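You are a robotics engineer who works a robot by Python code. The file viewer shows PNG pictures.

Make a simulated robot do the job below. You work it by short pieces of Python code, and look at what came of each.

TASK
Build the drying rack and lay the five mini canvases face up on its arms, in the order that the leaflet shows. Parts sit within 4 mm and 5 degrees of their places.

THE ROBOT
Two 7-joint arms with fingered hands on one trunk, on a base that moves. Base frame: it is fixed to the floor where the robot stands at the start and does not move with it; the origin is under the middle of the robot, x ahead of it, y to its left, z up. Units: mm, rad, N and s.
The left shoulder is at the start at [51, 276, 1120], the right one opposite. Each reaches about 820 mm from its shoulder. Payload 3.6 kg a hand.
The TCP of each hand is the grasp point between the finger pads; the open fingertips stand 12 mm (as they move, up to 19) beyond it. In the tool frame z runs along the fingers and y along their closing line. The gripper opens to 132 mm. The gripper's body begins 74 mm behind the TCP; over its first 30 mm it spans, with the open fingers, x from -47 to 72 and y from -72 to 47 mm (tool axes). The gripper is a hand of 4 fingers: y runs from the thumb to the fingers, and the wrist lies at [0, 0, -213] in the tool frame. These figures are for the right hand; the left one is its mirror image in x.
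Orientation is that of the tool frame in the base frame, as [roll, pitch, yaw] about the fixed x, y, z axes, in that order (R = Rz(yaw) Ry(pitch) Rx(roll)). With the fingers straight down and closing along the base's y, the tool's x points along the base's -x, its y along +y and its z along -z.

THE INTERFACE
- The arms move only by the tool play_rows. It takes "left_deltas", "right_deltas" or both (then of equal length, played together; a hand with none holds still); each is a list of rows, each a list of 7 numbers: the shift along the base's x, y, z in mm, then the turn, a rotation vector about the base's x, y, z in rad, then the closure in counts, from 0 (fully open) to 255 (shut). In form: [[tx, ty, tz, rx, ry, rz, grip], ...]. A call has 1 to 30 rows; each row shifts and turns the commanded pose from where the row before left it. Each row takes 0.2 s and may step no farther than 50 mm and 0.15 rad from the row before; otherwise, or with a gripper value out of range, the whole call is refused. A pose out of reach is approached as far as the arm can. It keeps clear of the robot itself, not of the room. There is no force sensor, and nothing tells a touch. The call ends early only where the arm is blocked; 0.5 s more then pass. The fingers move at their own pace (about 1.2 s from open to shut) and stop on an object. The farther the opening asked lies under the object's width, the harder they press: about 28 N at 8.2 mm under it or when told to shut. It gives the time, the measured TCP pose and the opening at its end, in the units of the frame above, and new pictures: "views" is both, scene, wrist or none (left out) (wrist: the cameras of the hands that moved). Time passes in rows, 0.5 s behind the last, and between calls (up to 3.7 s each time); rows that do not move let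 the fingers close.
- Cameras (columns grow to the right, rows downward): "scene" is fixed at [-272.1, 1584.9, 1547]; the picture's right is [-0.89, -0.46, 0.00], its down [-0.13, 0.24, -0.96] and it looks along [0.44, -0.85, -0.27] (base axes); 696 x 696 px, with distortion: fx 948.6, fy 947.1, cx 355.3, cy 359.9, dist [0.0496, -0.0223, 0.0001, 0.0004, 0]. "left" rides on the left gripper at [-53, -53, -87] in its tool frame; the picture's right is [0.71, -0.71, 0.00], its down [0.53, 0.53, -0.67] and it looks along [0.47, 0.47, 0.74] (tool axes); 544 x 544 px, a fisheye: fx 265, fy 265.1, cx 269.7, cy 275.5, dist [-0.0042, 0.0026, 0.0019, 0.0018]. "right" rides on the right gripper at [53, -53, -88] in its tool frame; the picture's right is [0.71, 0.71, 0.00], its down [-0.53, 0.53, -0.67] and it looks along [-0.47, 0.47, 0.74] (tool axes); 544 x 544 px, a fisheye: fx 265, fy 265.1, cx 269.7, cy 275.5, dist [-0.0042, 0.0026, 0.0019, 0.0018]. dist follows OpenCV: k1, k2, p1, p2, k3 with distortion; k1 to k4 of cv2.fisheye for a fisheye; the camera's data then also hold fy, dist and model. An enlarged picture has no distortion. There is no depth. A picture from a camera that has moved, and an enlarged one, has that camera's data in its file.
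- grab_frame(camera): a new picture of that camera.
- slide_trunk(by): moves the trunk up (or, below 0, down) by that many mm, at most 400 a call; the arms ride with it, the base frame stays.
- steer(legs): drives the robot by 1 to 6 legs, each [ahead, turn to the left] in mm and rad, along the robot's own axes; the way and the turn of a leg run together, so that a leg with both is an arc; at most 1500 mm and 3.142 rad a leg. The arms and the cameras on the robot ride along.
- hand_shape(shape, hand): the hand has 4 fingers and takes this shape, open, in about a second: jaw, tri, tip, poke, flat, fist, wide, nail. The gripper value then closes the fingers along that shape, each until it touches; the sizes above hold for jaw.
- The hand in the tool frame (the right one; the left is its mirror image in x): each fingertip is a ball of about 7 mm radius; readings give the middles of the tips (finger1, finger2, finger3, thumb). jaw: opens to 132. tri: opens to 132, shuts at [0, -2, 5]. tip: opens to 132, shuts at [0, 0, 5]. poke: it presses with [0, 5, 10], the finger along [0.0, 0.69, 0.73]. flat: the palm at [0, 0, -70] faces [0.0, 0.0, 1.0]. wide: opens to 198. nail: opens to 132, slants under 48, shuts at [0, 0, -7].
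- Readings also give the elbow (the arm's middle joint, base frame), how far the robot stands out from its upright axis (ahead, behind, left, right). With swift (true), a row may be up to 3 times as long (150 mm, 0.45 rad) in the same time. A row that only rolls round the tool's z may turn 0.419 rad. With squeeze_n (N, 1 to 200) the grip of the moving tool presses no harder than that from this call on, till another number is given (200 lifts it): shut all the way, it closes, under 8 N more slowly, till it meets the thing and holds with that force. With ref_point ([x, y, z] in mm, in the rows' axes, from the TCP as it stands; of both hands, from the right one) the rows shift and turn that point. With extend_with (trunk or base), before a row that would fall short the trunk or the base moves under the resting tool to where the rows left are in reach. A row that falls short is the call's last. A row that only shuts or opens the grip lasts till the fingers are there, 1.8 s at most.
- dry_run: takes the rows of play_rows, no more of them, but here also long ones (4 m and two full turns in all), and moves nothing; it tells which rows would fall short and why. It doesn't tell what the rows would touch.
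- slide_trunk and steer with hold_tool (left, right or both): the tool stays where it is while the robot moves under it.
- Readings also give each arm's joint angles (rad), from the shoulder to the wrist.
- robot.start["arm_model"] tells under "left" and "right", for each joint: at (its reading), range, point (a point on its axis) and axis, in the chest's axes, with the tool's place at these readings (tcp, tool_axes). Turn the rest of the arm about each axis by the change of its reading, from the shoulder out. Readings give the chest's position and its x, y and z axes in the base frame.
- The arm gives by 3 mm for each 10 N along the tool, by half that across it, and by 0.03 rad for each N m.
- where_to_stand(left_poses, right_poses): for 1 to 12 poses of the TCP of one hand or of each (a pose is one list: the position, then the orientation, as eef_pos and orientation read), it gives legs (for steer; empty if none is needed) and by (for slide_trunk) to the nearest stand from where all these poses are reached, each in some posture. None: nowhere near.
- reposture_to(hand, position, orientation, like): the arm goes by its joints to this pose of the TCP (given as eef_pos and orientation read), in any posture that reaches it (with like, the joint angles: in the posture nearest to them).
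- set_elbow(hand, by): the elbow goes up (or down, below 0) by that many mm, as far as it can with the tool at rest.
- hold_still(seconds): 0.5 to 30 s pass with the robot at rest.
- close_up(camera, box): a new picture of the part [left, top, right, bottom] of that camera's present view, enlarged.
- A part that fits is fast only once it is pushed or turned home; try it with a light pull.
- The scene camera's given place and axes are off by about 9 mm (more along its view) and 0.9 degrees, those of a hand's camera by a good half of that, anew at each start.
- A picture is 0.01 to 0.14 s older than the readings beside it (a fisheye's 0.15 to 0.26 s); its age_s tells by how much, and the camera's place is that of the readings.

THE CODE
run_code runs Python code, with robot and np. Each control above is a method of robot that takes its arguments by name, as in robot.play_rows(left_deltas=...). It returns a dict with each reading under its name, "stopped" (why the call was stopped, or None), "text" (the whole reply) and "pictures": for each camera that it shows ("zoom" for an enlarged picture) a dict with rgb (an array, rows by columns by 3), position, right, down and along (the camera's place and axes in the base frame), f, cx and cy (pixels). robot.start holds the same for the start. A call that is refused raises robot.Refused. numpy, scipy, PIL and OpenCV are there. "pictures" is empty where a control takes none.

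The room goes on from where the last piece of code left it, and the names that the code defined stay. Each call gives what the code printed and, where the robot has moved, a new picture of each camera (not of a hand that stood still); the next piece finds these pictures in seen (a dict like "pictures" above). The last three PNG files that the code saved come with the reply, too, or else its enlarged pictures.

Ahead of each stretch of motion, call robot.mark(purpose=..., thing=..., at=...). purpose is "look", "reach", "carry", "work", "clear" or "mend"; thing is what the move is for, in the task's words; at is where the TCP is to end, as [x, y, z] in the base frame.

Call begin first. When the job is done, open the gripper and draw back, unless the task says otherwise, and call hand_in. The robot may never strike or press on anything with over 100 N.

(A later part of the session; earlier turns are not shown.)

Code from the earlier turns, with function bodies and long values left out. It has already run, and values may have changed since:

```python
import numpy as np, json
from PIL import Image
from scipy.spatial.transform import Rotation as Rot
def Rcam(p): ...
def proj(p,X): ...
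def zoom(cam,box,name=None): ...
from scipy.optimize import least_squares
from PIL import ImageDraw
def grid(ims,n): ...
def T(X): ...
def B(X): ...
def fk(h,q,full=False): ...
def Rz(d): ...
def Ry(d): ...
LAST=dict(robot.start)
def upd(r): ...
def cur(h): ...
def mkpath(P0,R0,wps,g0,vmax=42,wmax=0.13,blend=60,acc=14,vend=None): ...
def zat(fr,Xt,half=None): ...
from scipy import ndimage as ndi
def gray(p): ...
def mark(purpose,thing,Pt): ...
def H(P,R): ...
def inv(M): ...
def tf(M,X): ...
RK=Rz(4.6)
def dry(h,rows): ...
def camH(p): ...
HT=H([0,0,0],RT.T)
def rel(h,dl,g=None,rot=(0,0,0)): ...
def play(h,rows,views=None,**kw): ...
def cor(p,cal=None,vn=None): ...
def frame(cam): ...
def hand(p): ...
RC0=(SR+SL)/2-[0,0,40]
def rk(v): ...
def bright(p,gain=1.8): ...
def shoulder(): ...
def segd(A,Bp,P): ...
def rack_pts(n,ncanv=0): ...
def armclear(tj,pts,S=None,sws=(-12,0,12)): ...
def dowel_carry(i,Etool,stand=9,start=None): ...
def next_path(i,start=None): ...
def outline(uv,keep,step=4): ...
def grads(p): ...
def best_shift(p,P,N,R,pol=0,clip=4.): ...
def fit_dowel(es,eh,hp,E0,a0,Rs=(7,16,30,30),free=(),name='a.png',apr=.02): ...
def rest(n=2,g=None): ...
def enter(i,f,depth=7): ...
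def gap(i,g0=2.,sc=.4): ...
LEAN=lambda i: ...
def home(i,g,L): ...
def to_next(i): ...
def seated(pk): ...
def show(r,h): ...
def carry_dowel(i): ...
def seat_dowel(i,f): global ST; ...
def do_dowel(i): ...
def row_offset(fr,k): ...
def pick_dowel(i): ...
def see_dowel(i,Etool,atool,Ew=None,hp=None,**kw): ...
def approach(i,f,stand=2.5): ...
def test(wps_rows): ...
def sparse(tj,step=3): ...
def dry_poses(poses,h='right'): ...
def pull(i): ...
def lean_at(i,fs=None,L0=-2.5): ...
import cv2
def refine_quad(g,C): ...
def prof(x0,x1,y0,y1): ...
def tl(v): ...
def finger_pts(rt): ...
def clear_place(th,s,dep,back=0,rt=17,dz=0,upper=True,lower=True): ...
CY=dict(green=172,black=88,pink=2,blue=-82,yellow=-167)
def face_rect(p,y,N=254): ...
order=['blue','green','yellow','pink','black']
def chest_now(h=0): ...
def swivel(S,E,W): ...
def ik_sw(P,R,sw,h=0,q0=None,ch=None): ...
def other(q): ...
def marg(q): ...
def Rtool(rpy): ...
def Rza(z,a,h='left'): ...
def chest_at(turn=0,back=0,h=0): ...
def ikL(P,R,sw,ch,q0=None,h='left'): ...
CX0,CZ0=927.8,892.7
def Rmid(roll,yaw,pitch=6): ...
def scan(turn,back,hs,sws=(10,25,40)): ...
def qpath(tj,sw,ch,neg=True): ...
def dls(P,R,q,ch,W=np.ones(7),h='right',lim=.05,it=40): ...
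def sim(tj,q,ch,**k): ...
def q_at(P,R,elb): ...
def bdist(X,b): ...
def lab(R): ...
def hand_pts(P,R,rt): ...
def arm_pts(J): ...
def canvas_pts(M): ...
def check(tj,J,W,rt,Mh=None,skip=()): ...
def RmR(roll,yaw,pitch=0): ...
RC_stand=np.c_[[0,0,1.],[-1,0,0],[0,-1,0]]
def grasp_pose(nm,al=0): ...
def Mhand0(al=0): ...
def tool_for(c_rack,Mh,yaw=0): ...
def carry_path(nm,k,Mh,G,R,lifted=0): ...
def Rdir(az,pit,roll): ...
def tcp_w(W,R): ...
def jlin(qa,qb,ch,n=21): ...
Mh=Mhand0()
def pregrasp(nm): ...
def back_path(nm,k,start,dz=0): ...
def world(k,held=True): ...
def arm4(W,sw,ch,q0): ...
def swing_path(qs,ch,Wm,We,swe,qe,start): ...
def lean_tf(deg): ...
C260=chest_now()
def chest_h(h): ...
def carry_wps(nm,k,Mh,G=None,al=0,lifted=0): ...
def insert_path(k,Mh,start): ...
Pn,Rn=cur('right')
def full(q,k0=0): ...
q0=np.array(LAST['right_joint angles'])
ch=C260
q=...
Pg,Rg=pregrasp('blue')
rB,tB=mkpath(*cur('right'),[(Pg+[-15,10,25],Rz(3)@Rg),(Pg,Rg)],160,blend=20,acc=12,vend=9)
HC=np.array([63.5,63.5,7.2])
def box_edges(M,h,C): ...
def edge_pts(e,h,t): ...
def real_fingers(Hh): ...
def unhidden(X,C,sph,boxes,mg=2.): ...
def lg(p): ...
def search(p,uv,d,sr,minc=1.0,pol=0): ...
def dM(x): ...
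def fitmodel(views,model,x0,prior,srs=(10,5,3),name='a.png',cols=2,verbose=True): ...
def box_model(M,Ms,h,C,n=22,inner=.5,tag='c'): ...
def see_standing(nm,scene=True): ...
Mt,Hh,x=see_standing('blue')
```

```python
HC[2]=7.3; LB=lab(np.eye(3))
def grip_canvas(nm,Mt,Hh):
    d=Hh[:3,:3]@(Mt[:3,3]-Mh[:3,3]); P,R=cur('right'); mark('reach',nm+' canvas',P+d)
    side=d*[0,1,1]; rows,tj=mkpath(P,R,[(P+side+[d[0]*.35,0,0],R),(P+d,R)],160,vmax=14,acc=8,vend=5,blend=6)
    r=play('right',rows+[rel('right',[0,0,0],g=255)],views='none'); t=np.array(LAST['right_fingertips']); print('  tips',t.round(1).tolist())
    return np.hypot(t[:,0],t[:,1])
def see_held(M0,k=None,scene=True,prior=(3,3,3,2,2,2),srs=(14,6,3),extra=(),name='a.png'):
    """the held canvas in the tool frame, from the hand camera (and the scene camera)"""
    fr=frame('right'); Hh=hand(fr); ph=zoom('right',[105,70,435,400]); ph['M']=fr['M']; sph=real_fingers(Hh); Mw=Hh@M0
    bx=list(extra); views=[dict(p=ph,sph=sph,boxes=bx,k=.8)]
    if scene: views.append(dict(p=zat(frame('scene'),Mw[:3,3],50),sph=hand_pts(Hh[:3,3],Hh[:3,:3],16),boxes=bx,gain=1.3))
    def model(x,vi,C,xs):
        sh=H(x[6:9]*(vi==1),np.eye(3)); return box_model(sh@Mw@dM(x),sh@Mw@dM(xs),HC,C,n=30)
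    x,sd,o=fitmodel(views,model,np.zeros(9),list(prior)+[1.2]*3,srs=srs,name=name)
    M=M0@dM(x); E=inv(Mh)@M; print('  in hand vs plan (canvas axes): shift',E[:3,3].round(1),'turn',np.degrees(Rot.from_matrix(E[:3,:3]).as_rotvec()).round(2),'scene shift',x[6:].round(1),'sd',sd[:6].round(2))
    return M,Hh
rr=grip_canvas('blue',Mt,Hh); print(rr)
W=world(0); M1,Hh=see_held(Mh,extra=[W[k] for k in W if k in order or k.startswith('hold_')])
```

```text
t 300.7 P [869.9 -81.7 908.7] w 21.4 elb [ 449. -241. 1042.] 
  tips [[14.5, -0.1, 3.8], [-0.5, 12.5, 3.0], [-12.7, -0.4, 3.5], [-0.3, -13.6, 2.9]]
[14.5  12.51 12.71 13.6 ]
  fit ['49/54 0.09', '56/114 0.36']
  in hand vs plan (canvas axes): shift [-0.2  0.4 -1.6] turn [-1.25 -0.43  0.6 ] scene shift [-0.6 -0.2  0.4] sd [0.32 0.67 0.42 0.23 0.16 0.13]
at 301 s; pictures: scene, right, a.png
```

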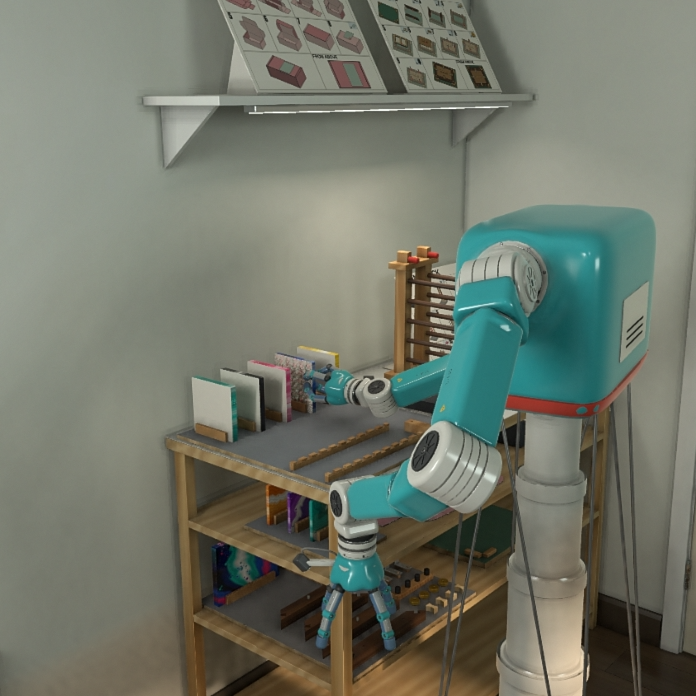

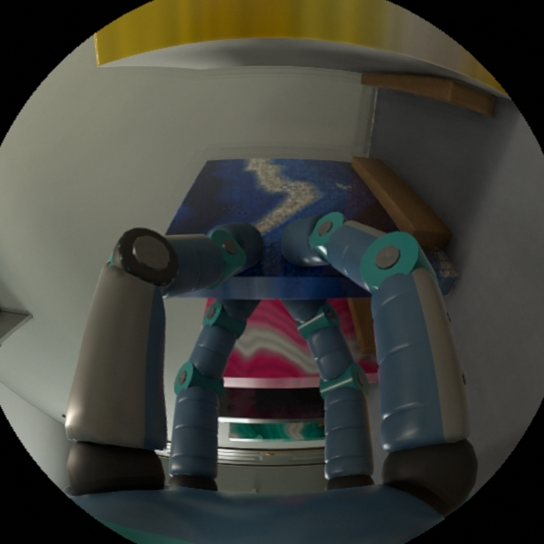

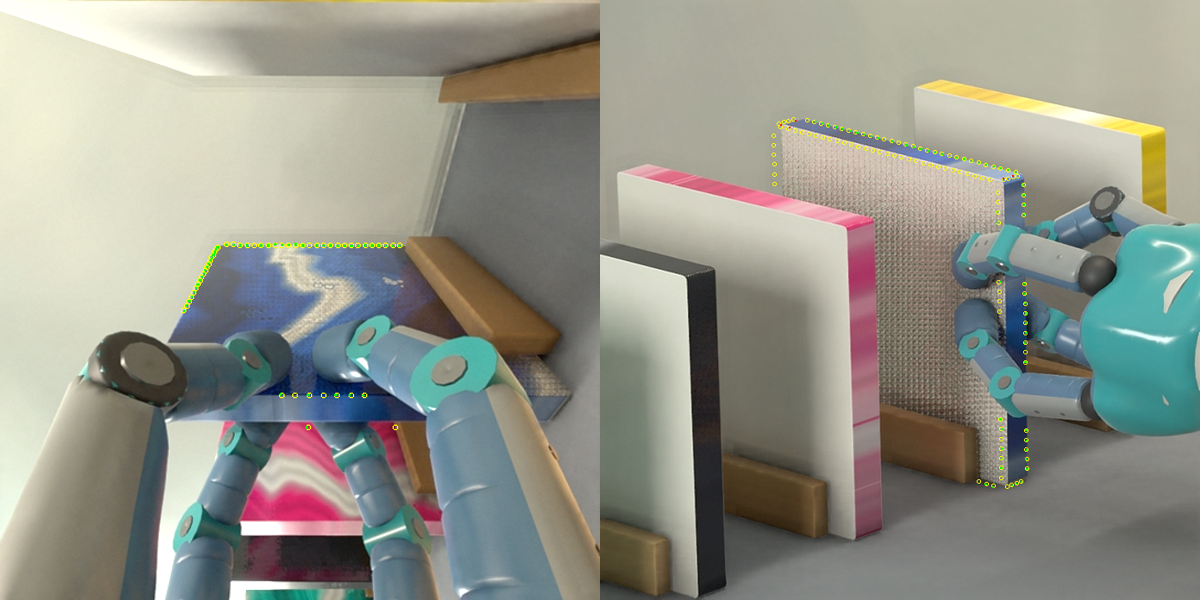

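```python
fs=frame('scene'); p1=zat(fs,np.array([905,-82,915.]),30); fr=frame('right'); p2=zoom('right',[190,180,350,340]); p3=zoom('right',[370,200,480,310]); p4=zoom('right',[150,130,270,250])
grid([bright(p1,1.4).resize((700,700)),bright(p2,2.6).resize((700,700)),bright(p3,2.6).resize((700,700)),bright(p4,2.6).resize((700,700))],2).save('a.png')
```

```text
at 301 s; pictures: a.png
```

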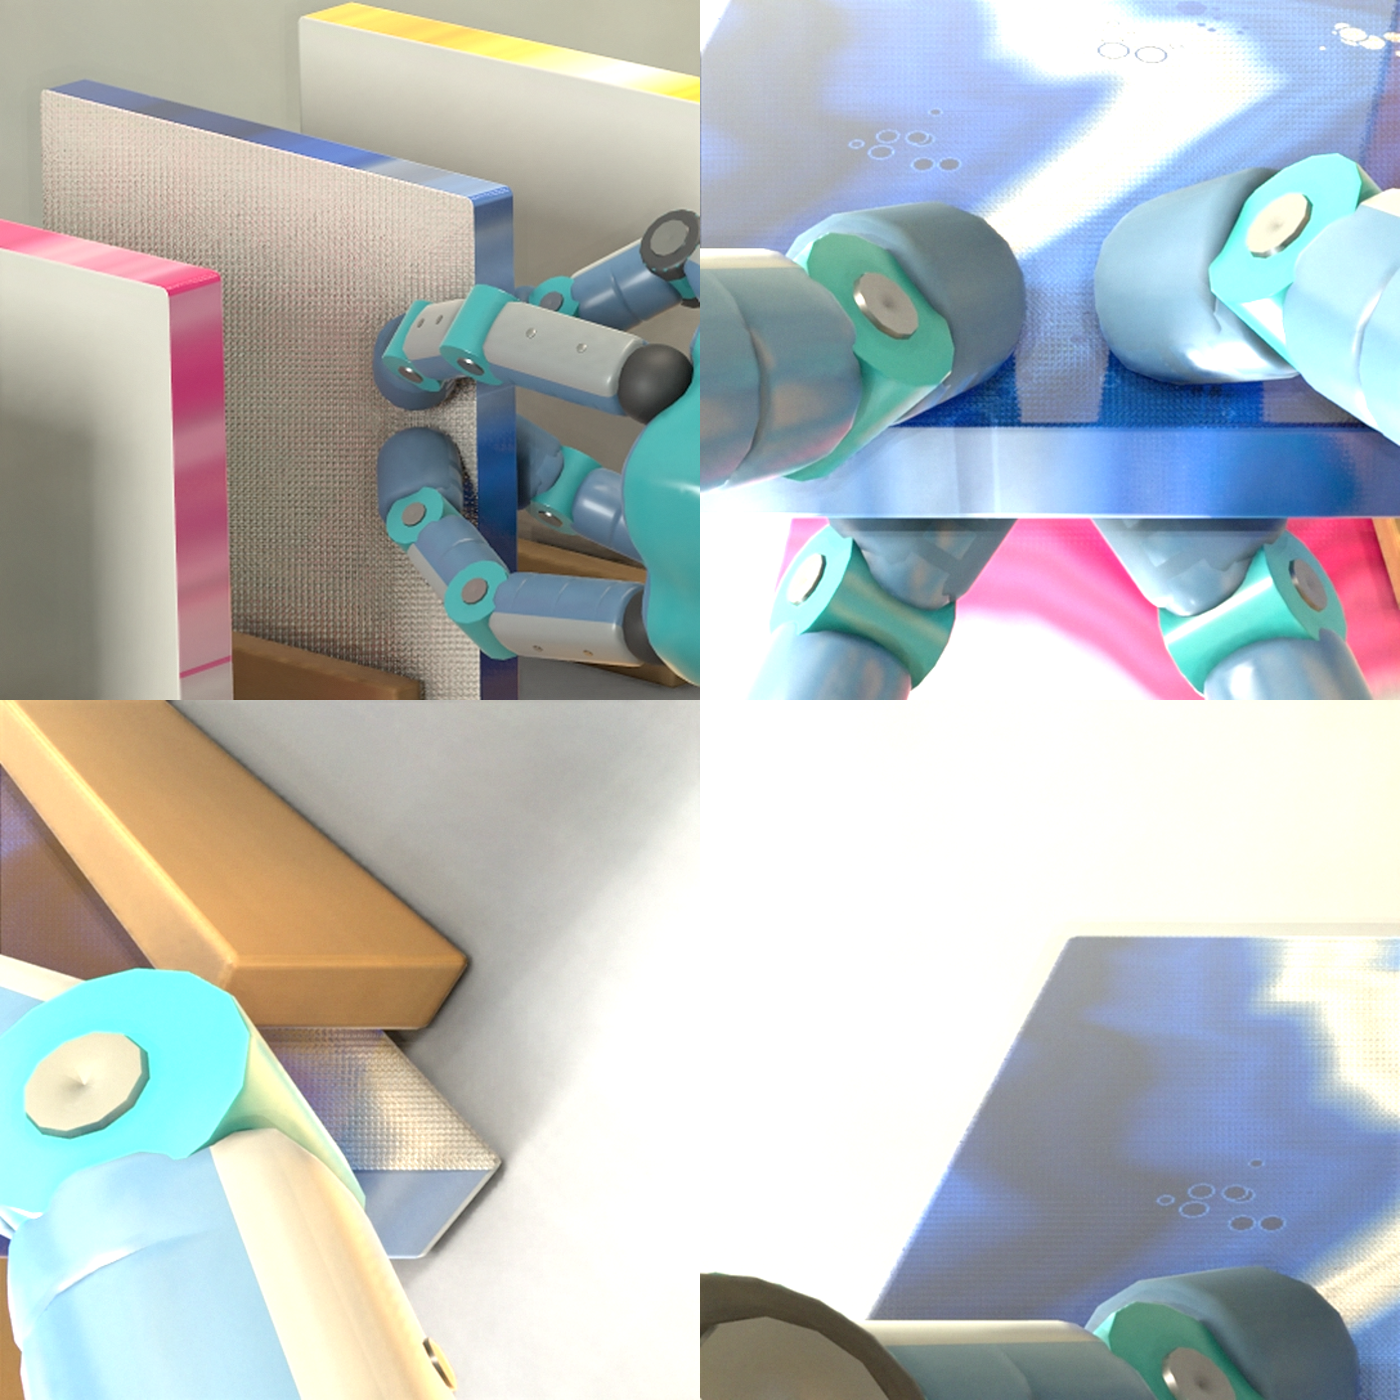

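```python
r=play('right',rest(2,255),views='none',squeeze_n=14); print(np.array(LAST['right_fingertips']).round(1).tolist())
def see_held(M0,k=None,scene=True,prior=(3,3,3,2,2,2),srs=(14,6,3),extra=(),name='a.png',th=6.):
    """the held canvas in the tool frame, from the hand camera (and the scene camera)"""
    fr=frame('right'); Hh=hand(fr); ph=zoom('right',[105,70,435,400]); ph['M']=fr['M']; sph=real_fingers(Hh); Mw=Hh@M0
    bx=list(extra); views=[dict(p=ph,sph=sph,boxes=bx,k=.8)]
    if scene: views.append(dict(p=zat(frame('scene'),Mw[:3,3],50),sph=hand_pts(Hh[:3,3],Hh[:3,:3],16),boxes=bx,gain=1.3))
    def model(x,vi,C,xs):
        sh=H(x[6:9]*(vi==1),np.eye(3)); return box_model(sh@Mw@dM(x),sh@Mw@dM(xs),np.array([63.5,63.5,th+x[9]]),C,n=36)
    x,sd,o=fitmodel(views,model,np.zeros(10),list(prior)+[1.2]*3+[1.],srs=srs,name=name)
    M=M0@dM(x); E=inv(Mh)@M; print('  in hand vs plan (canvas axes): shift',E[:3,3].round(1),'turn',np.degrees(Rot.from_matrix(E[:3,:3]).as_rotvec()).round(2),'thick',round(2*(th+x[9]),1),'scene shift',x[6:9].round(1),'sd',sd[:6].round(2))
    return M,Hh
M1,Hh=see_held(Mh,extra=[W[k] for k in W if k in order or k.startswith('hold_')])
```

```text
t 301.6 P [870.  -81.7 908.5] w 20.9 elb [ 449. -241. 1042.] 
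[[14.5, -0.1, 3.8], [-0.3, 12.0, 3.9], [-12.7, -0.4, 3.5], [-0.3, -13.0, 3.7]]
  fit ['59/63 0.32', '124/133 0.16']
  in hand vs plan (canvas axes): shift [-0.3  0.8  0.2] turn [-0.99 -0.48  0.02] thick 11.4 scene shift [-0.2 -0.  -0.1] sd [0.28 0.54 0.35 0.13 0.13 0.1 ]
at 302 s; pictures: scene, a.png
```

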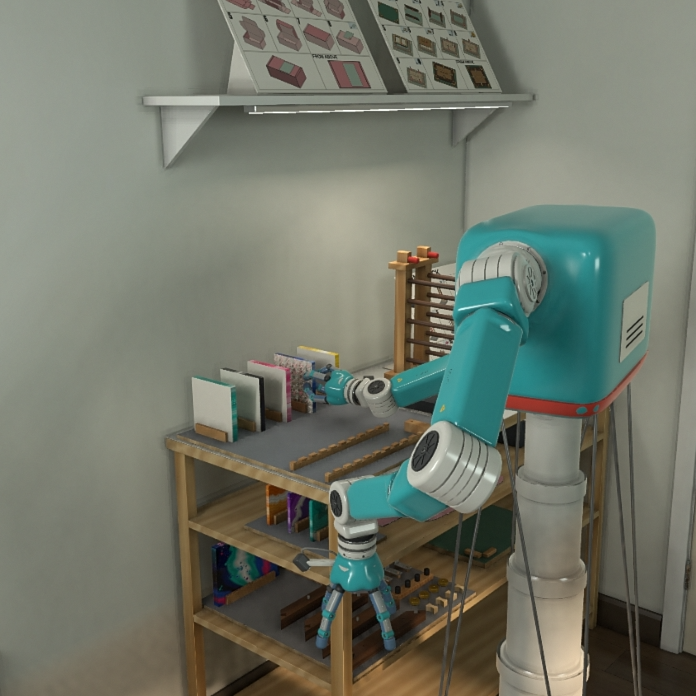

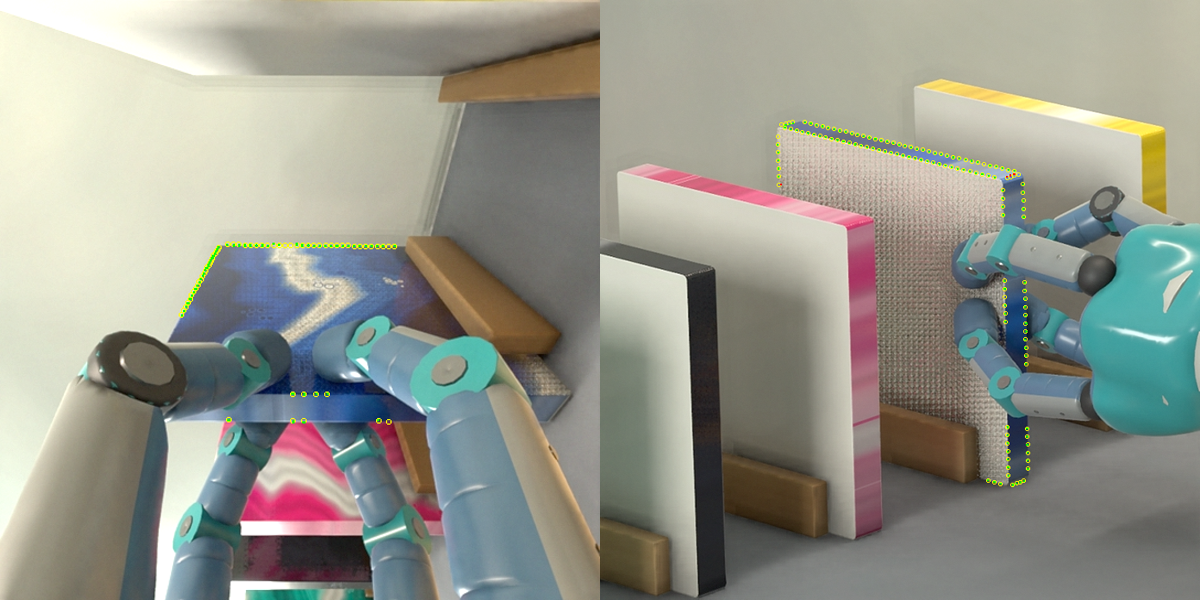

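```python
HC[2]=6.0
def carry_canvas(nm,k,lifted=0,go_=True):
    P,R=cur('right'); rows,tj=carry_path(nm,k,Mh,P,R,lifted); ch=chest_now(); Q,J,er=sim(tj,np.array(LAST['right_joint angles']),ch,lim=.02)
    c=check(tj,J,world(k),16); cc=check(tj[(0 if lifted else 3):],None,world(k),16,Mh)['canvas']; print('  err',er.max().round(3),'end q',Q[-1].round(2),'sw',[round(swivel(j[1],j[3],j[5])) for j in J[::4]],c,cc)
    t2=insert_path(k,Mh,tj[-1])[1]; ok=dry('right',rows) and dry_poses(tj[1::2]+t2[1::2]+t2[-1:])
    if not(ok and go_ and er.max()<.01 and c['arm'][0]>5 and c['hand'][0]>8 and cc[0]>4): return None
    mark('carry',nm+' canvas',tool_for([-88,10,87+50*k],Mh)[0]); r=play('right',rows+rest(2),views='none',squeeze_n=24); print('  q',LAST['right_joint angles'],np.array(LAST['right_fingertips']).round(1).tolist()); return r
r=carry_canvas('blue',0)
if r is not None and not r.get('bad'): M1,Hh=see_held(M1,scene=False,prior=(2,2,3,4,3,3),srs=(20,8,3))
```

```text
err 0.0 end q [ 0.56 -0.18 -0.16  0.83 -1.51 -1.99 -2.13] sw [-45, -54, -57, -58, -62, -81, -92] {'hand': (37.1, 'hold_blue', 0), 'arm': (23.1, 'rail2', 0)} (20.9, 'yellow', 5)
25 rows; every row is in reach
17 rows; every row is in reach
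  t 308.8 P [ 669.8 -170.8  947.7] w 21.1 elb [ 531. -104. 1182.] 
  q [1.319, 0.058, -2.407, 0.857, 1.428, -2.016, -1.175] [[14.6, 0.3, 2.8], [-0.3, 11.7, 2.9], [-12.2, 0.3, 3.9], [0.5, -12.9, 2.7]]
  fit ['77/90 0.23']
  in hand vs plan (canvas axes): shift [-2.3  0.1  0.1] turn [-2.27 -2.81  0.21] thick 11.3 scene shift [0. 0. 0.] sd [0.26 0.41 0.34 0.15 0.22 0.32]
at 309 s; pictures: scene, right, a.png
```

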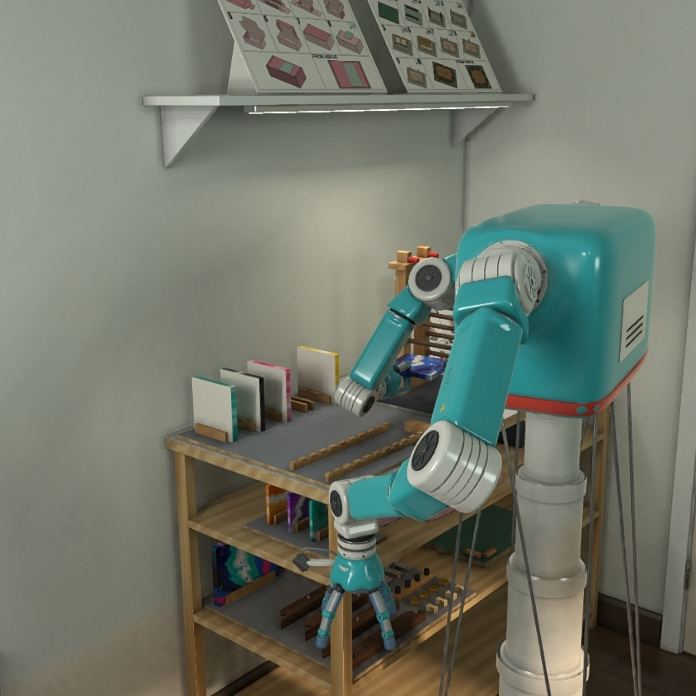

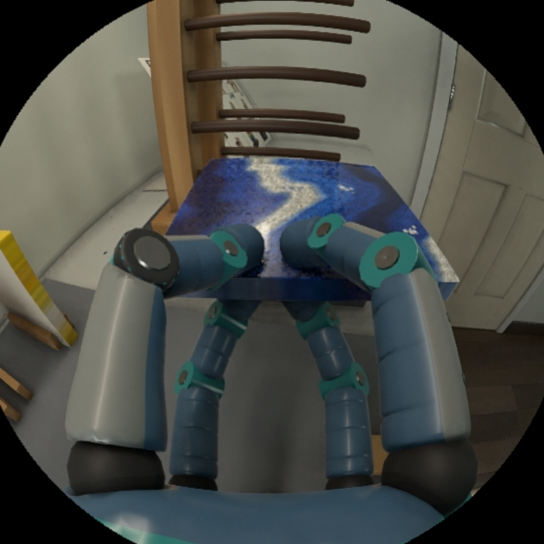

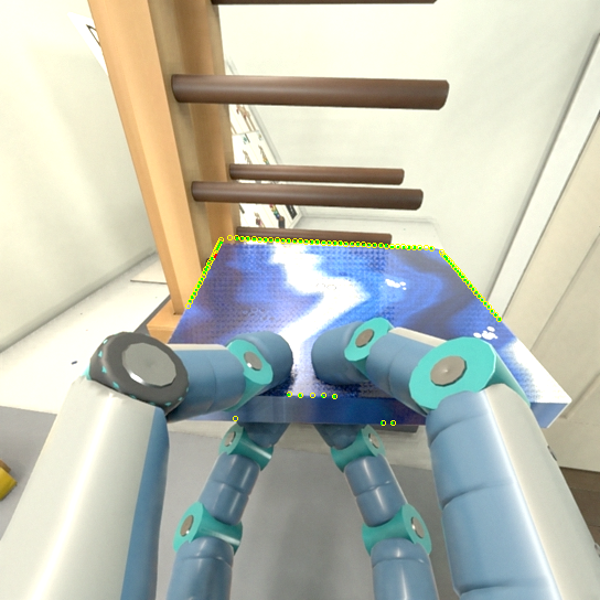

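```python
RKH=H(RC0,RK); LEANDEG=.9; DROOP=.2
def leanH(deg): return H([0,0,20.],np.eye(3))@H(np.zeros(3),Ry(-deg))@H([0,0,-20.],np.eye(3))
def arm_axis(l,sy): return np.array([-15,45*sy,75.2+50*l]),np.array([-1,0,-np.radians(DROOP)])
def seat_pose(l,y=0.,dz=0.,lean=None,dx=0.):
    """pose of a canvas on level l (table frame)"""
    return RKH@leanH(LEANDEG if lean is None else lean)@H([-86.5+dx,y,75.2+50*l+6+HC[2]-71.5*np.radians(DROOP)+dz],Ry(-DROOP))
def ray_hits_rod(C,X,A,d,Lr,r):
    U=X-C; Lx=np.linalg.norm(U,axis=1); U=U/Lx[:,None]; w=C-A; b=U@d; den=1-b*b+1e-9; s=np.clip((w@d-b*(U@w))/den,0,Lr); Pn=A+s[:,None]*d; t=((Pn-C)*U).sum(1)
    return (np.linalg.norm(C+U*t[:,None]-Pn,axis=1)<r)&(t<Lx)&(t>0)
def rack_model(Rk,Rs,C,levels,n=9):
    c=tf(inv(Rs),C); X=[];Tn=[];tg=[]; Xs=[]
    for l in levels:
        for sy in(1,-1):
            A,d=arm_axis(l,sy); v=(A-c)-((A-c)@d)*d; D=np.linalg.norm(v); nn=np.cross(d,v)/D; s=np.linspace(10,142,n)[:,None]
            for sg in(1,-1): X.append(A+s*d+6*(sg*nn*np.sqrt(1-(6/D)**2)-v/D*6/D)); Tn.append(np.tile(d,(n,1))); tg+=[('arm',l,sy)]*n
    for sy in(1,-1):
        for a,b in((-15,15),(-15,-15),(15,15)):
            zs=np.array([75+50*l+z for l in levels for z in(-34,-26,-18,18)]); zs=zs[(zs>48)&(zs<300)]
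            ch_=.45*np.array([-np.sign(a),-np.sign(b)]); X.append(np.c_[np.full(len(zs),a+ch_[0]),np.full(len(zs),45*sy+b+ch_[1]),zs]); Tn.append(np.tile([0,0,1.],(len(zs),1))); tg+=[('post',sy,a,b)]*len(zs)
    X=np.concatenate(X); Tn=np.concatenate(Tn); key=(tuple(c.round(2)),tuple(levels))
    if key not in RVIS:
        w=np.ones(len(X))
        for l in range(5):
            for sy in(1,-1):
                A,d=arm_axis(l,sy); hit=ray_hits_rod(c,X,A,d,150,8.5)&np.array([t!=('arm',l,sy) for t in tg]); w[hit]=0
        w[~unhidden(X,c,None,[([0,45,190],np.eye(3),[15,15,150])])&np.array([t[:2]!=('post',1) for t in tg])]=0
        RVIS[key]=w
    return tf(Rk,X),Tn@Rk[:3,:3].T,RVIS[key]*.6,tg
RVIS={}
def body_spheres():
    o=[];r_=[]
    for h in('right','left'):
        c,Rc=chest_now(); pts=fk(h,LAST[h+'_joint angles'],True)[2]@Rc.T+c; t=np.linspace(0,1,14)[:,None]
        o+=[pts[1]+(pts[3]-pts[1])*t,pts[3]+(pts[5]-pts[3])*t,pts[[0,1,3]]]; r_+=[np.full(14,56),np.full(14,48),[75,75,68]]
    return np.concatenate(o),np.concatenate(r_)
def see_rack(k,M0,held=True,scene=True,prior=(1.5,1.5,1.5,1.5,1.5,1.5),srs=(12,6,3),name='a.png',boxes=([105,40,435,370],)):
    """canvas (tool frame if held, else table frame) and rack together. Returns the canvas in the table frame, the true tool pose and the canvas against its seat"""
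    fr=frame('right'); Hh=hand(fr); sph=real_fingers(Hh); Mw=Hh@M0 if held else M0; lv=[l for l in range(5) if k-1<=l<=k+2]; views=[]
    for b in boxes: p=zoom('right',b); p['M']=fr['M']; views.append(dict(p=p,sph=sph,k=.8,gain=1.6,hand=True))
    if scene:
        a,b=hand_pts(Hh[:3,3],Hh[:3,:3],16); c,d=body_spheres(); cc,Rc=chest_now()
        views.append(dict(p=zat(frame('scene'),(Mw[:3,3]+seat_pose(k)[:3,3])/2+[10,0,15],52),sph=(np.r_[a,c],np.r_[b+1,d]),gain=1.4,hand=False))
    piv=H(Hh[:3,3],np.eye(3))
    def geo(x): return piv@dM(x[7:13])@inv(piv),RKH@leanH(LEANDEG+x[13])
    def poses(x,v):
        Er,Rk=geo(x); Mc=(Er@Mw if held else Mw)@dM(x); S=inv(Er) if v['hand'] else H(x[14:17],np.eye(3)); return S@Mc,S@Rk,S
    for v in views:
        def bx(x,v=v):
            Mc,Rk,S=poses(x,v); o=[(Mc[:3,3],Mc[:3,:3],HC-[1.2,1.2,1.9])]+[((S@seat_pose(l))[:3,3],RK,HC+1) for l in range(k)]+[(tf(Rk,[0,0,312]),RK,[25,75,7])]
            return o+([] if v['hand'] else [(cc+[0,0,-10],Rc,[125,215,165])])
        v['boxes']=bx
    def model(x,vi,C,xs):
        v=views[vi]; Mc,Rk,_=poses(x,v); Ms,Rs,_=poses(xs,v); a=box_model(Mc,Ms,HC+[0,0,x[6]],C,n=36); b=rack_model(Rk,Rs,C,lv); key=('c',vi,tuple(xs.round(5)))
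        if key not in RVIS:
            Xs=tf(inv(Rs),box_model(Ms,Ms,HC,C,n=36)[0]); c=tf(inv(Rs),C); w=np.ones(len(Xs))
            for l in range(5):
                for sy in(1,-1): w[ray_hits_rod(c,Xs,*arm_axis(l,sy),150,8)]=0
            w[~unhidden(Xs,c,None,[([0,45,190],np.eye(3),[15,15,150])])]=0; RVIS[key]=w
        w=np.r_[a[2]*RVIS[key],b[2]]; ok=w>0
        return np.r_[a[0],b[0]][ok],np.r_[a[1],b[1]][ok],w[ok],[t for t,o_ in zip(a[3]+b[3],ok) if o_]
    x,sd,o=fitmodel(views,model,np.zeros(17),list(prior)+[.6]+[1.5]*3+[.35]*3+[.12]+[.4]*3,srs=srs,name=name,cols=3)
    Er,Rk=geo(x); Mc=(Er@Mw if held else Mw)@dM(x); Ht=Er@Hh; E=inv(seat_pose(k,lean=LEANDEG+x[13]))@Mc; e=np.r_[E[:3,3],np.degrees(Rot.from_matrix(E[:3,:3]).as_rotvec())]
    print('  canvas vs seat',e.round(2),'thick',round(2*(HC[2]+x[6]),1),'lean',round(LEANDEG+x[13],2),'tool err',x[7:13].round(2),'sd',sd[:6].round(2))
    return dict(Mc=Mc,Ht=Ht,Mh=inv(Ht)@Mc,e=e,lean=LEANDEG+x[13],ims=o['ims'],x=x)
s=see_rack(0,M1); E=inv(Mh)@s['Mh']; print(E[:3,3].round(1),np.degrees(Rot.from_matrix(E[:3,:3]).as_rotvec()).round(2))
```

```text
fit ['132/200 0.33', '72/79 0.17']
  canvas vs seat [-29.77 153.6   14.    -1.36  -0.33   5.9 ] thick 11.2 lean 0.93 tool err [-1.52  1.96  1.92 -0.11 -0.09 -0.18] sd [0.29 0.34 0.18 0.12 0.22 0.32]
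[-0.8  0.5 -0.3] [-1.48 -1.22 -0.21]
at 309 s; pictures: a.png
```

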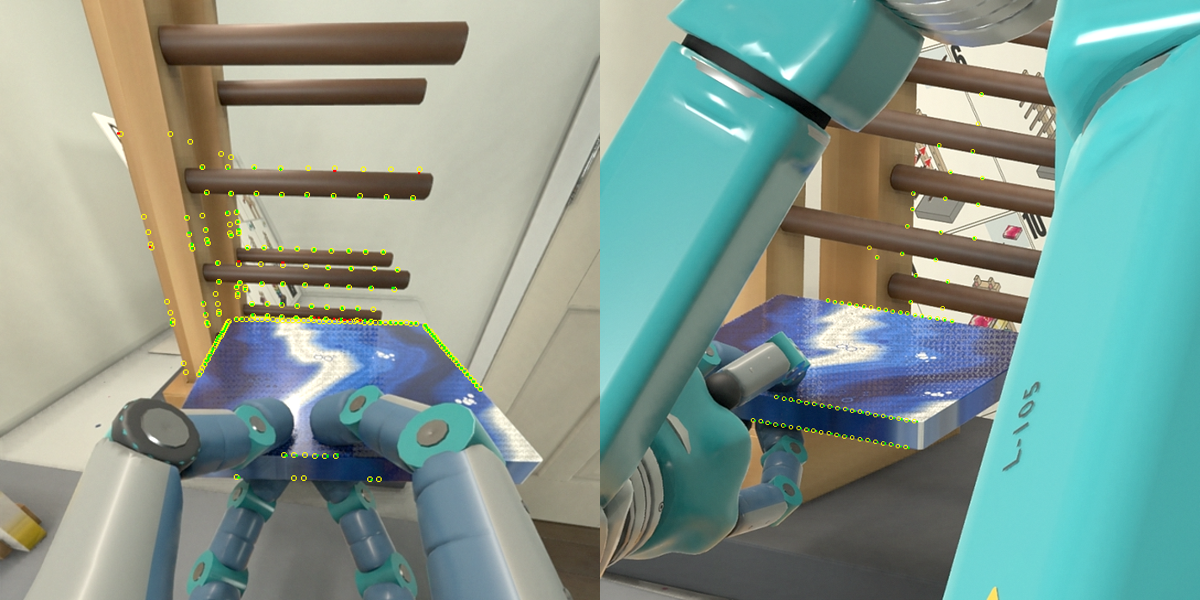

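```python
fr=frame('right'); ims=[]
for b in ([105,70,435,400],[105,40,435,370],[170,60,370,260]):
    p=zoom('right',b); print({k:np.round(p[k],3).tolist() for k in('position','right','down','along','f','cx','cy','age_s')})
    u,v=np.meshgrid(np.arange(544.),np.arange(544.)); D=np.c_[(u.ravel()-p['cx'])/p['f'],(v.ravel()-p['cy'])/p['f'],np.ones(544*544)]@Rcam(p).T
    uv=proj(fr,np.array(fr['position'])+D*100).astype(np.float32); w=cv2.remap(fr['rgb'],uv[:,0].reshape(544,544),uv[:,1].reshape(544,544),cv2.INTER_CUBIC)
    a=p['rgb'].astype(float).mean(2); b_=w.astype(float).mean(2); b_*=a.mean()/b_.mean()
    ims.append(Image.fromarray(np.clip(np.dstack([a,b_,b_])*1.6,0,255).astype(np.uint8)))
print({k:np.round(fr[k],3).tolist() for k in('position','right','down','along','f','cx','cy','age_s')})
grid(ims,3).save('a.png'); bright(fr,1.6).resize((1088,1088),Image.BICUBIC).save('b.png')
```

```text
{'position': [619.3, -226.4, 1022.9], 'right': [-1.0, 0.03, -0.002], 'down': [0.022, 0.67, -0.742], 'along': [-0.021, -0.742, -0.67], 'f': 283.6, 'cx': 271.1, 'cy': 356.6, 'age_s': 0.248}
{'position': [619.3, -226.4, 1022.9], 'right': [-1.0, 0.03, -0.002], 'down': [0.022, 0.67, -0.742], 'along': [-0.021, -0.742, -0.67], 'f': 253.6, 'cx': 271.1, 'cy': 410.9, 'age_s': 0.248}
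{'position': [619.3, -226.4, 1022.9], 'right': [-1.0, 0.03, -0.002], 'down': [0.022, 0.67, -0.742], 'along': [-0.021, -0.742, -0.67], 'f': 505.5, 'cx': 270.9, 'cy': 573.4, 'age_s': 0.248}
{'position': [619.3, -226.4, 1022.9], 'right': [-1.0, 0.03, -0.002], 'down': [0.022, 0.67, -0.742], 'along': [-0.021, -0.742, -0.67], 'f': 265.0, 'cx': 269.7, 'cy': 275.5, 'age_s': 0.248}
at 309 s; pictures: a.png, b.png
```

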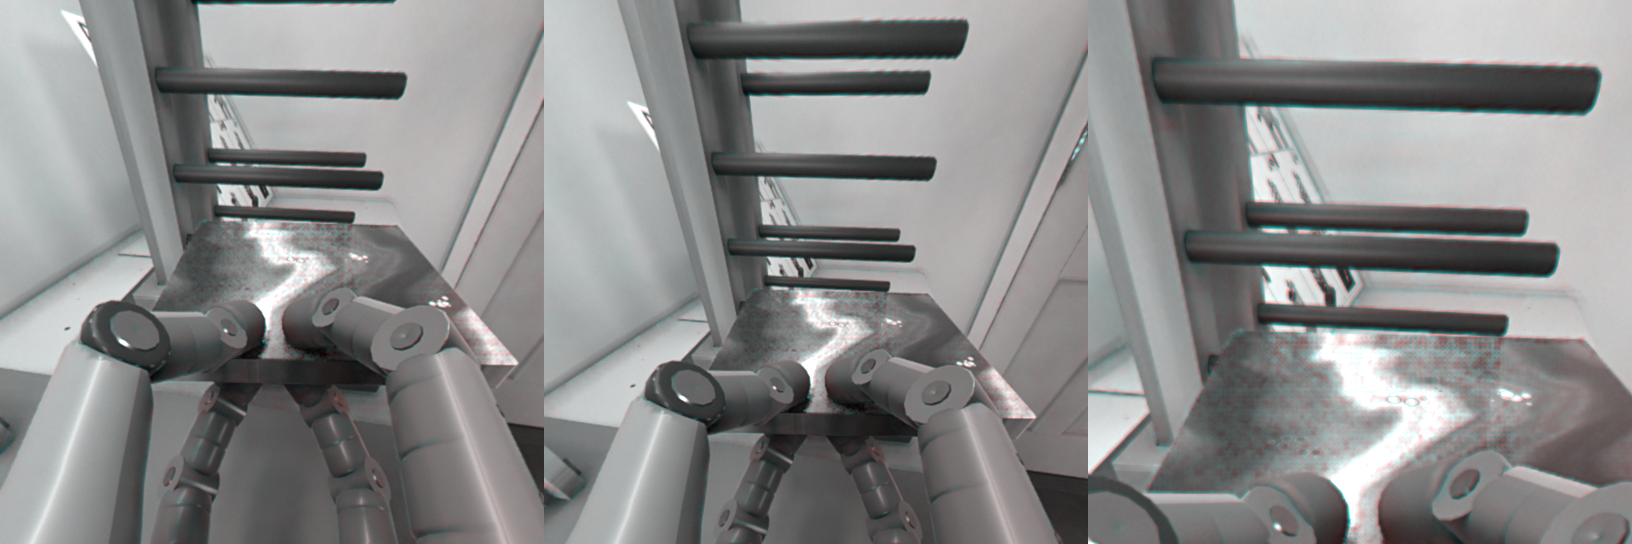

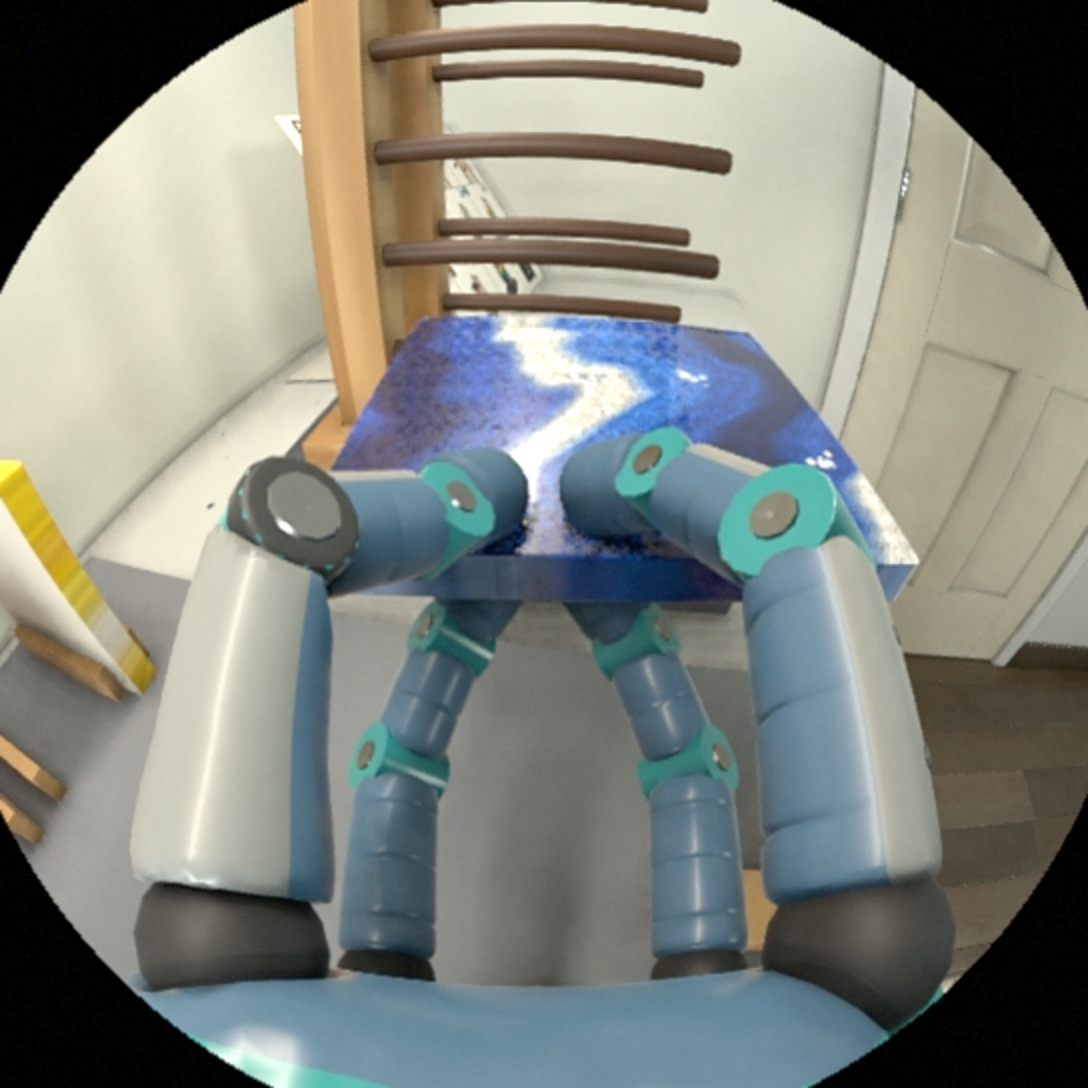

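```python
s=see_rack(0,s['Mh'],boxes=([150,40,290,180],[280,50,420,190],[150,140,460,320+130]),srs=(14,7,3)); E=inv(Mh)@s['Mh']; print(E[:3,3].round(1),np.degrees(Rot.from_matrix(E[:3,:3]).as_rotvec()).round(2))
grid(s['ims'],2).save('a.png')
```

```text
Traceback (most recent call last):
  File "code154", line 1, in <module>
    s=see_rack(0,s['Mh'],boxes=([150,40,290,180],[280,50,420,190],[150,140,460,320+130]),srs=(14,7,3)); E=inv(Mh)@s['Mh']; print(E[:3,3].round(1),np.degrees(Rot.from_matrix(E[:3,:3]).as_rotvec()).round(2))
  File "code152", line 61, in see_rack
    x,sd,o=fitmodel(views,model,np.zeros(17),list(prior)+[.6]+[1.5]*3+[.35]*3+[.12]+[.4]*3,srs=srs,name=name,cols=3)
           ~~~~~~~~^^^^^^^^^^^^^^^^^^^^^^^^^^^^^^^^^^^^^^^^^^^^^^^^^^^^^^^^^^^^^^^^^^^^^^^^^^^^^^^^^^^^^^^^^^^^^^^^^
  File "code147", line 49, in fitmodel
    X,Tn,w,tag=model(x,vi,C,xs); front=(B(X)-q['position'])@q['along']>15
               ~~~~~^^^^^^^^^^^
  File "code152", line 59, in model
    w=np.r_[a[2]*RVIS[key],b[2]]; ok=w>0
            ~~~~^~~~~~~~~~
ValueError: operands could not be broadcast together with shapes (188,) (228,)
at 309 s; pictures: 1041_zoom.png, 1042_zoom.png, 1044_zoom.png
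```

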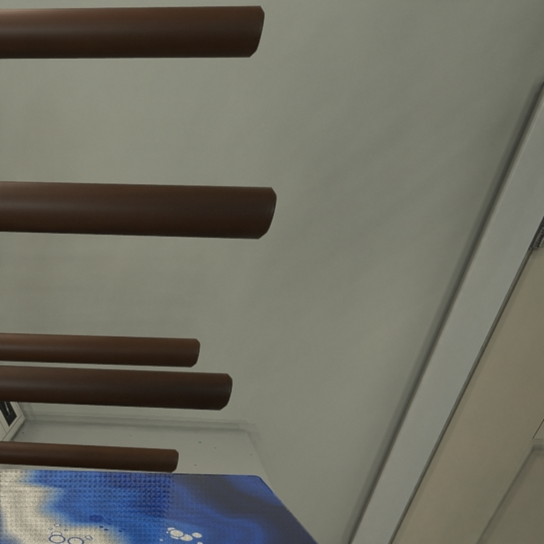

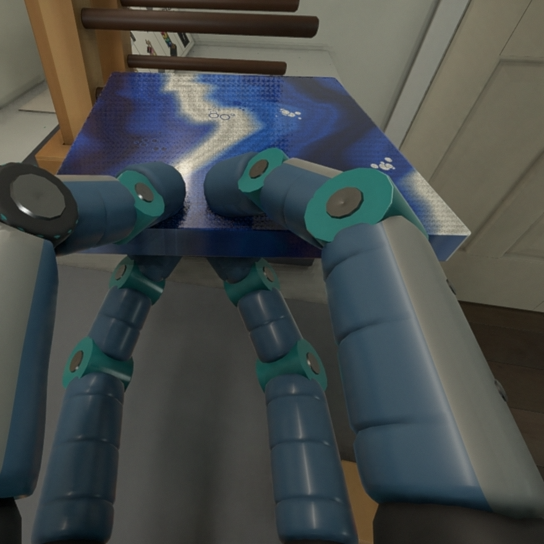

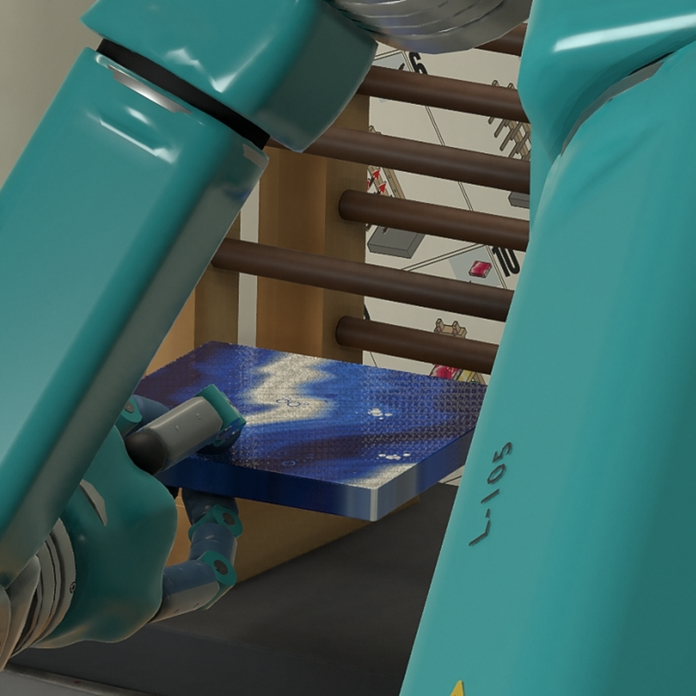

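```python
_rm=rack_model
def rack_model(Rk,Rs,C,levels,n=9):
    X,Tn,w,tg=_rm(Rk,Rs,C,levels,n); c=tf(inv(Rs),C); Xe=[];Te=[];we=[];te=[]
    for l in levels:
        for sy in(1,-1):
            A,d=arm_axis(l,sy); v=(A-c)-((A-c)@d)*d; D=np.linalg.norm(v); u=v/D; nn=np.cross(d,u)
            cand=[A+d*s_+sg*u*r_ for s_,r_ in((150,4.7),(148.7,6)) for sg in(1,-1)]; P_=max(cand,key=lambda P_:((P_-c)@d)/((P_-c)@u))
            key=('e',l,sy)
            if (key,tuple(c.round(2))) not in RVIS: RVIS[key,tuple(c.round(2))]=not any(ray_hits_rod(c,P_[None],*arm_axis(l2,s2),150,9)[0] for l2 in range(5) for s2 in(1,-1) if (l2,s2)!=(l,sy))
            Xe.append(P_); Te.append(nn); we.append(1.2*RVIS[key,tuple(c.round(2))]); te.append(key)
    return np.r_[X,tf(Rk,np.array(Xe))],np.r_[Tn,np.array(Te)@Rk[:3,:3].T],np.r_[w,we],tg+te
_sr=see_rack
def see_rack(*a,**k): RVIS.clear(); return _sr(*a,**k)
s=see_rack(0,s['Mh'],boxes=([150,40,290,180],[280,50,420,190],[155,100,465,410]),srs=(14,7,3)); E=inv(Mh)@s['Mh']; print(E[:3,3].round(1),np.degrees(Rot.from_matrix(E[:3,:3]).as_rotvec()).round(2))
grid(s['ims'],2).save('a.png')
```

```text
fit ['78/191 0.28', '54/191 0.18', '131/191 0.39', '39/76 0.93']
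  canvas vs seat [-31.05 150.53  13.84  -1.48  -1.5    5.88] thick 11.0 lean 0.86 tool err [-2.04  1.27  0.92 -0.37  0.02  0.06] sd [0.19 0.42 0.15 0.15 0.11 0.22]
[-1.9 -1.8  0.4] [-1.43 -2.46 -0.47]
at 309 s; pictures: a.png
```

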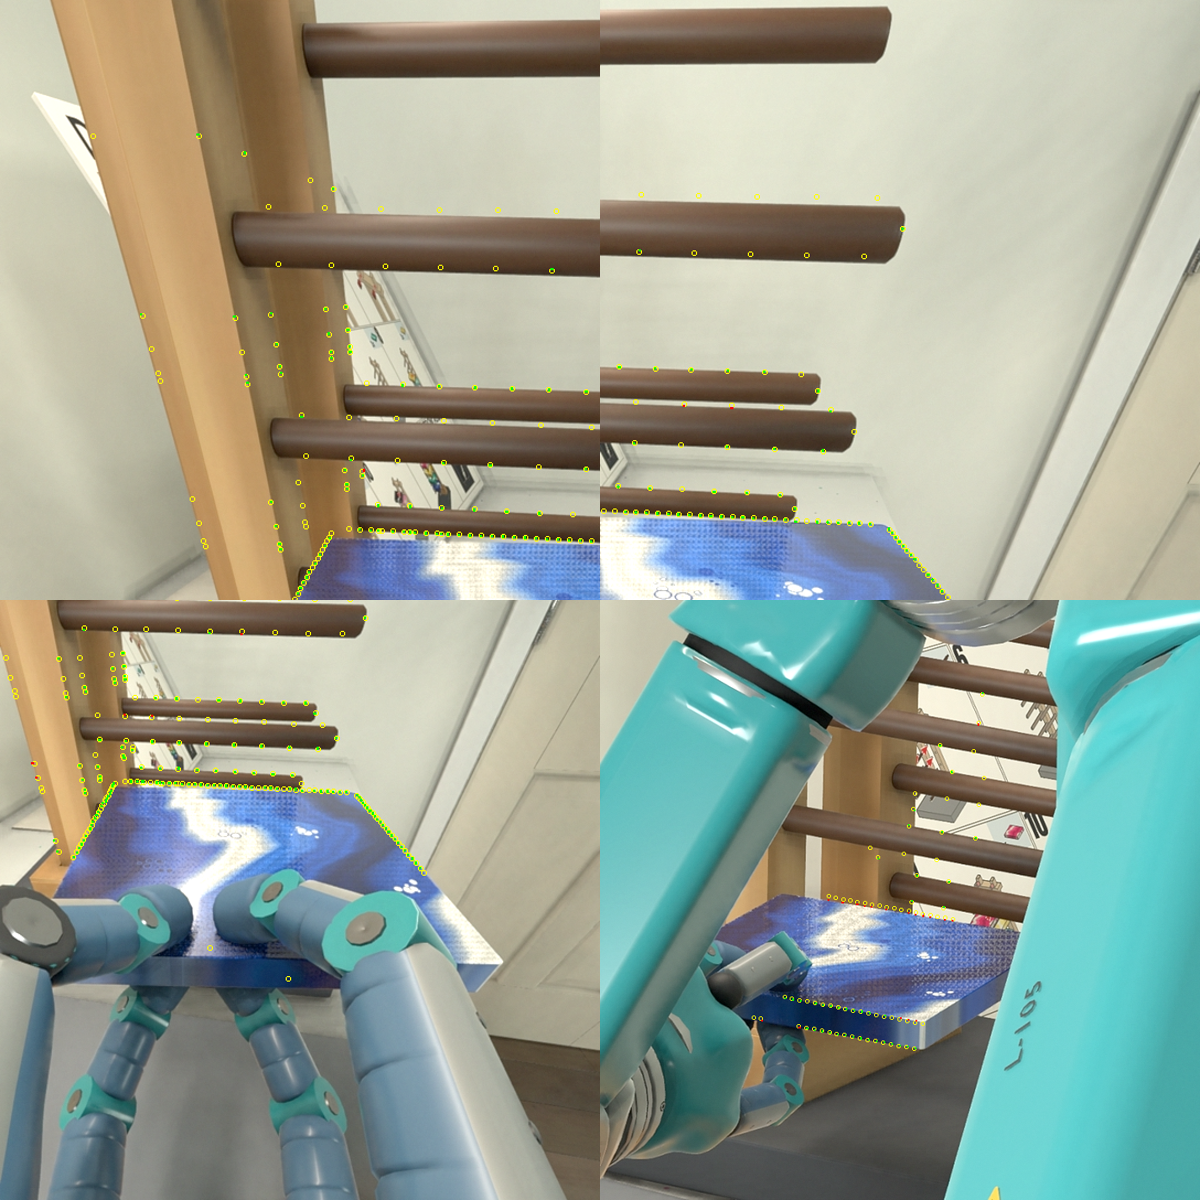

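```python
def fit_rack_only(levels,Mc,boxes,srs=(16,10,6,3),pr=(5,1.2),name='a.png',fr=None):
    RVIS.clear(); fr=fr or frame('right'); Hh=hand(fr); sph=real_fingers(Hh); views=[]
    for b in boxes: p=zoom('right',b); p['M']=fr['M']; views.append(dict(p=p,sph=sph,k=p['f']/450,gain=1.6,boxes=[(Mc[:3,3],Mc[:3,:3],HC+3),(rk([-4,0,312]),RK,[25,75,7])]))
    Cm=HT@camH(cor(fr))
    def Rk(x): return Cm@inv(dM(x))@inv(Cm)@RKH@leanH(LEANDEG+x[6])
    x,sd,o=fitmodel(views,lambda x,vi,C,xs:(lambda m:(m[0][m[2]>0],m[1][m[2]>0],m[2][m[2]>0]/.6,None))(rack_model(Rk(x),Rk(xs),C,levels)),np.zeros(7),[pr[0]]*3+[pr[1]]*3+[.1],srs=srs,name=name,cols=3)
    print('  camera offset (its own axes)',x.round(2),'sd',sd.round(2)); return x,o
x,o=fit_rack_only([0,1,2,3],s['Mc'],([130,20,410,300],))
x,o=fit_rack_only([0,1,2,3],s['Mc'],([130,20,410,300],[150,10,300,160],[260,10,410,160]))
```

```text
fit ['104/153 0.33']
  camera offset (its own axes) [ 1.59 -1.16 -4.29 -0.25  0.09 -0.02  0.  ] sd [0.78 0.43 0.4  0.09 0.13 0.14 0.1 ]
  fit ['105/154 0.42', '97/154 0.45', '39/154 0.36']
  camera offset (its own axes) [ 1.82 -1.11 -4.55 -0.28  0.04 -0.05  0.  ] sd [0.53 0.29 0.25 0.06 0.1  0.1  0.1 ]
at 309 s; pictures: a.png
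```

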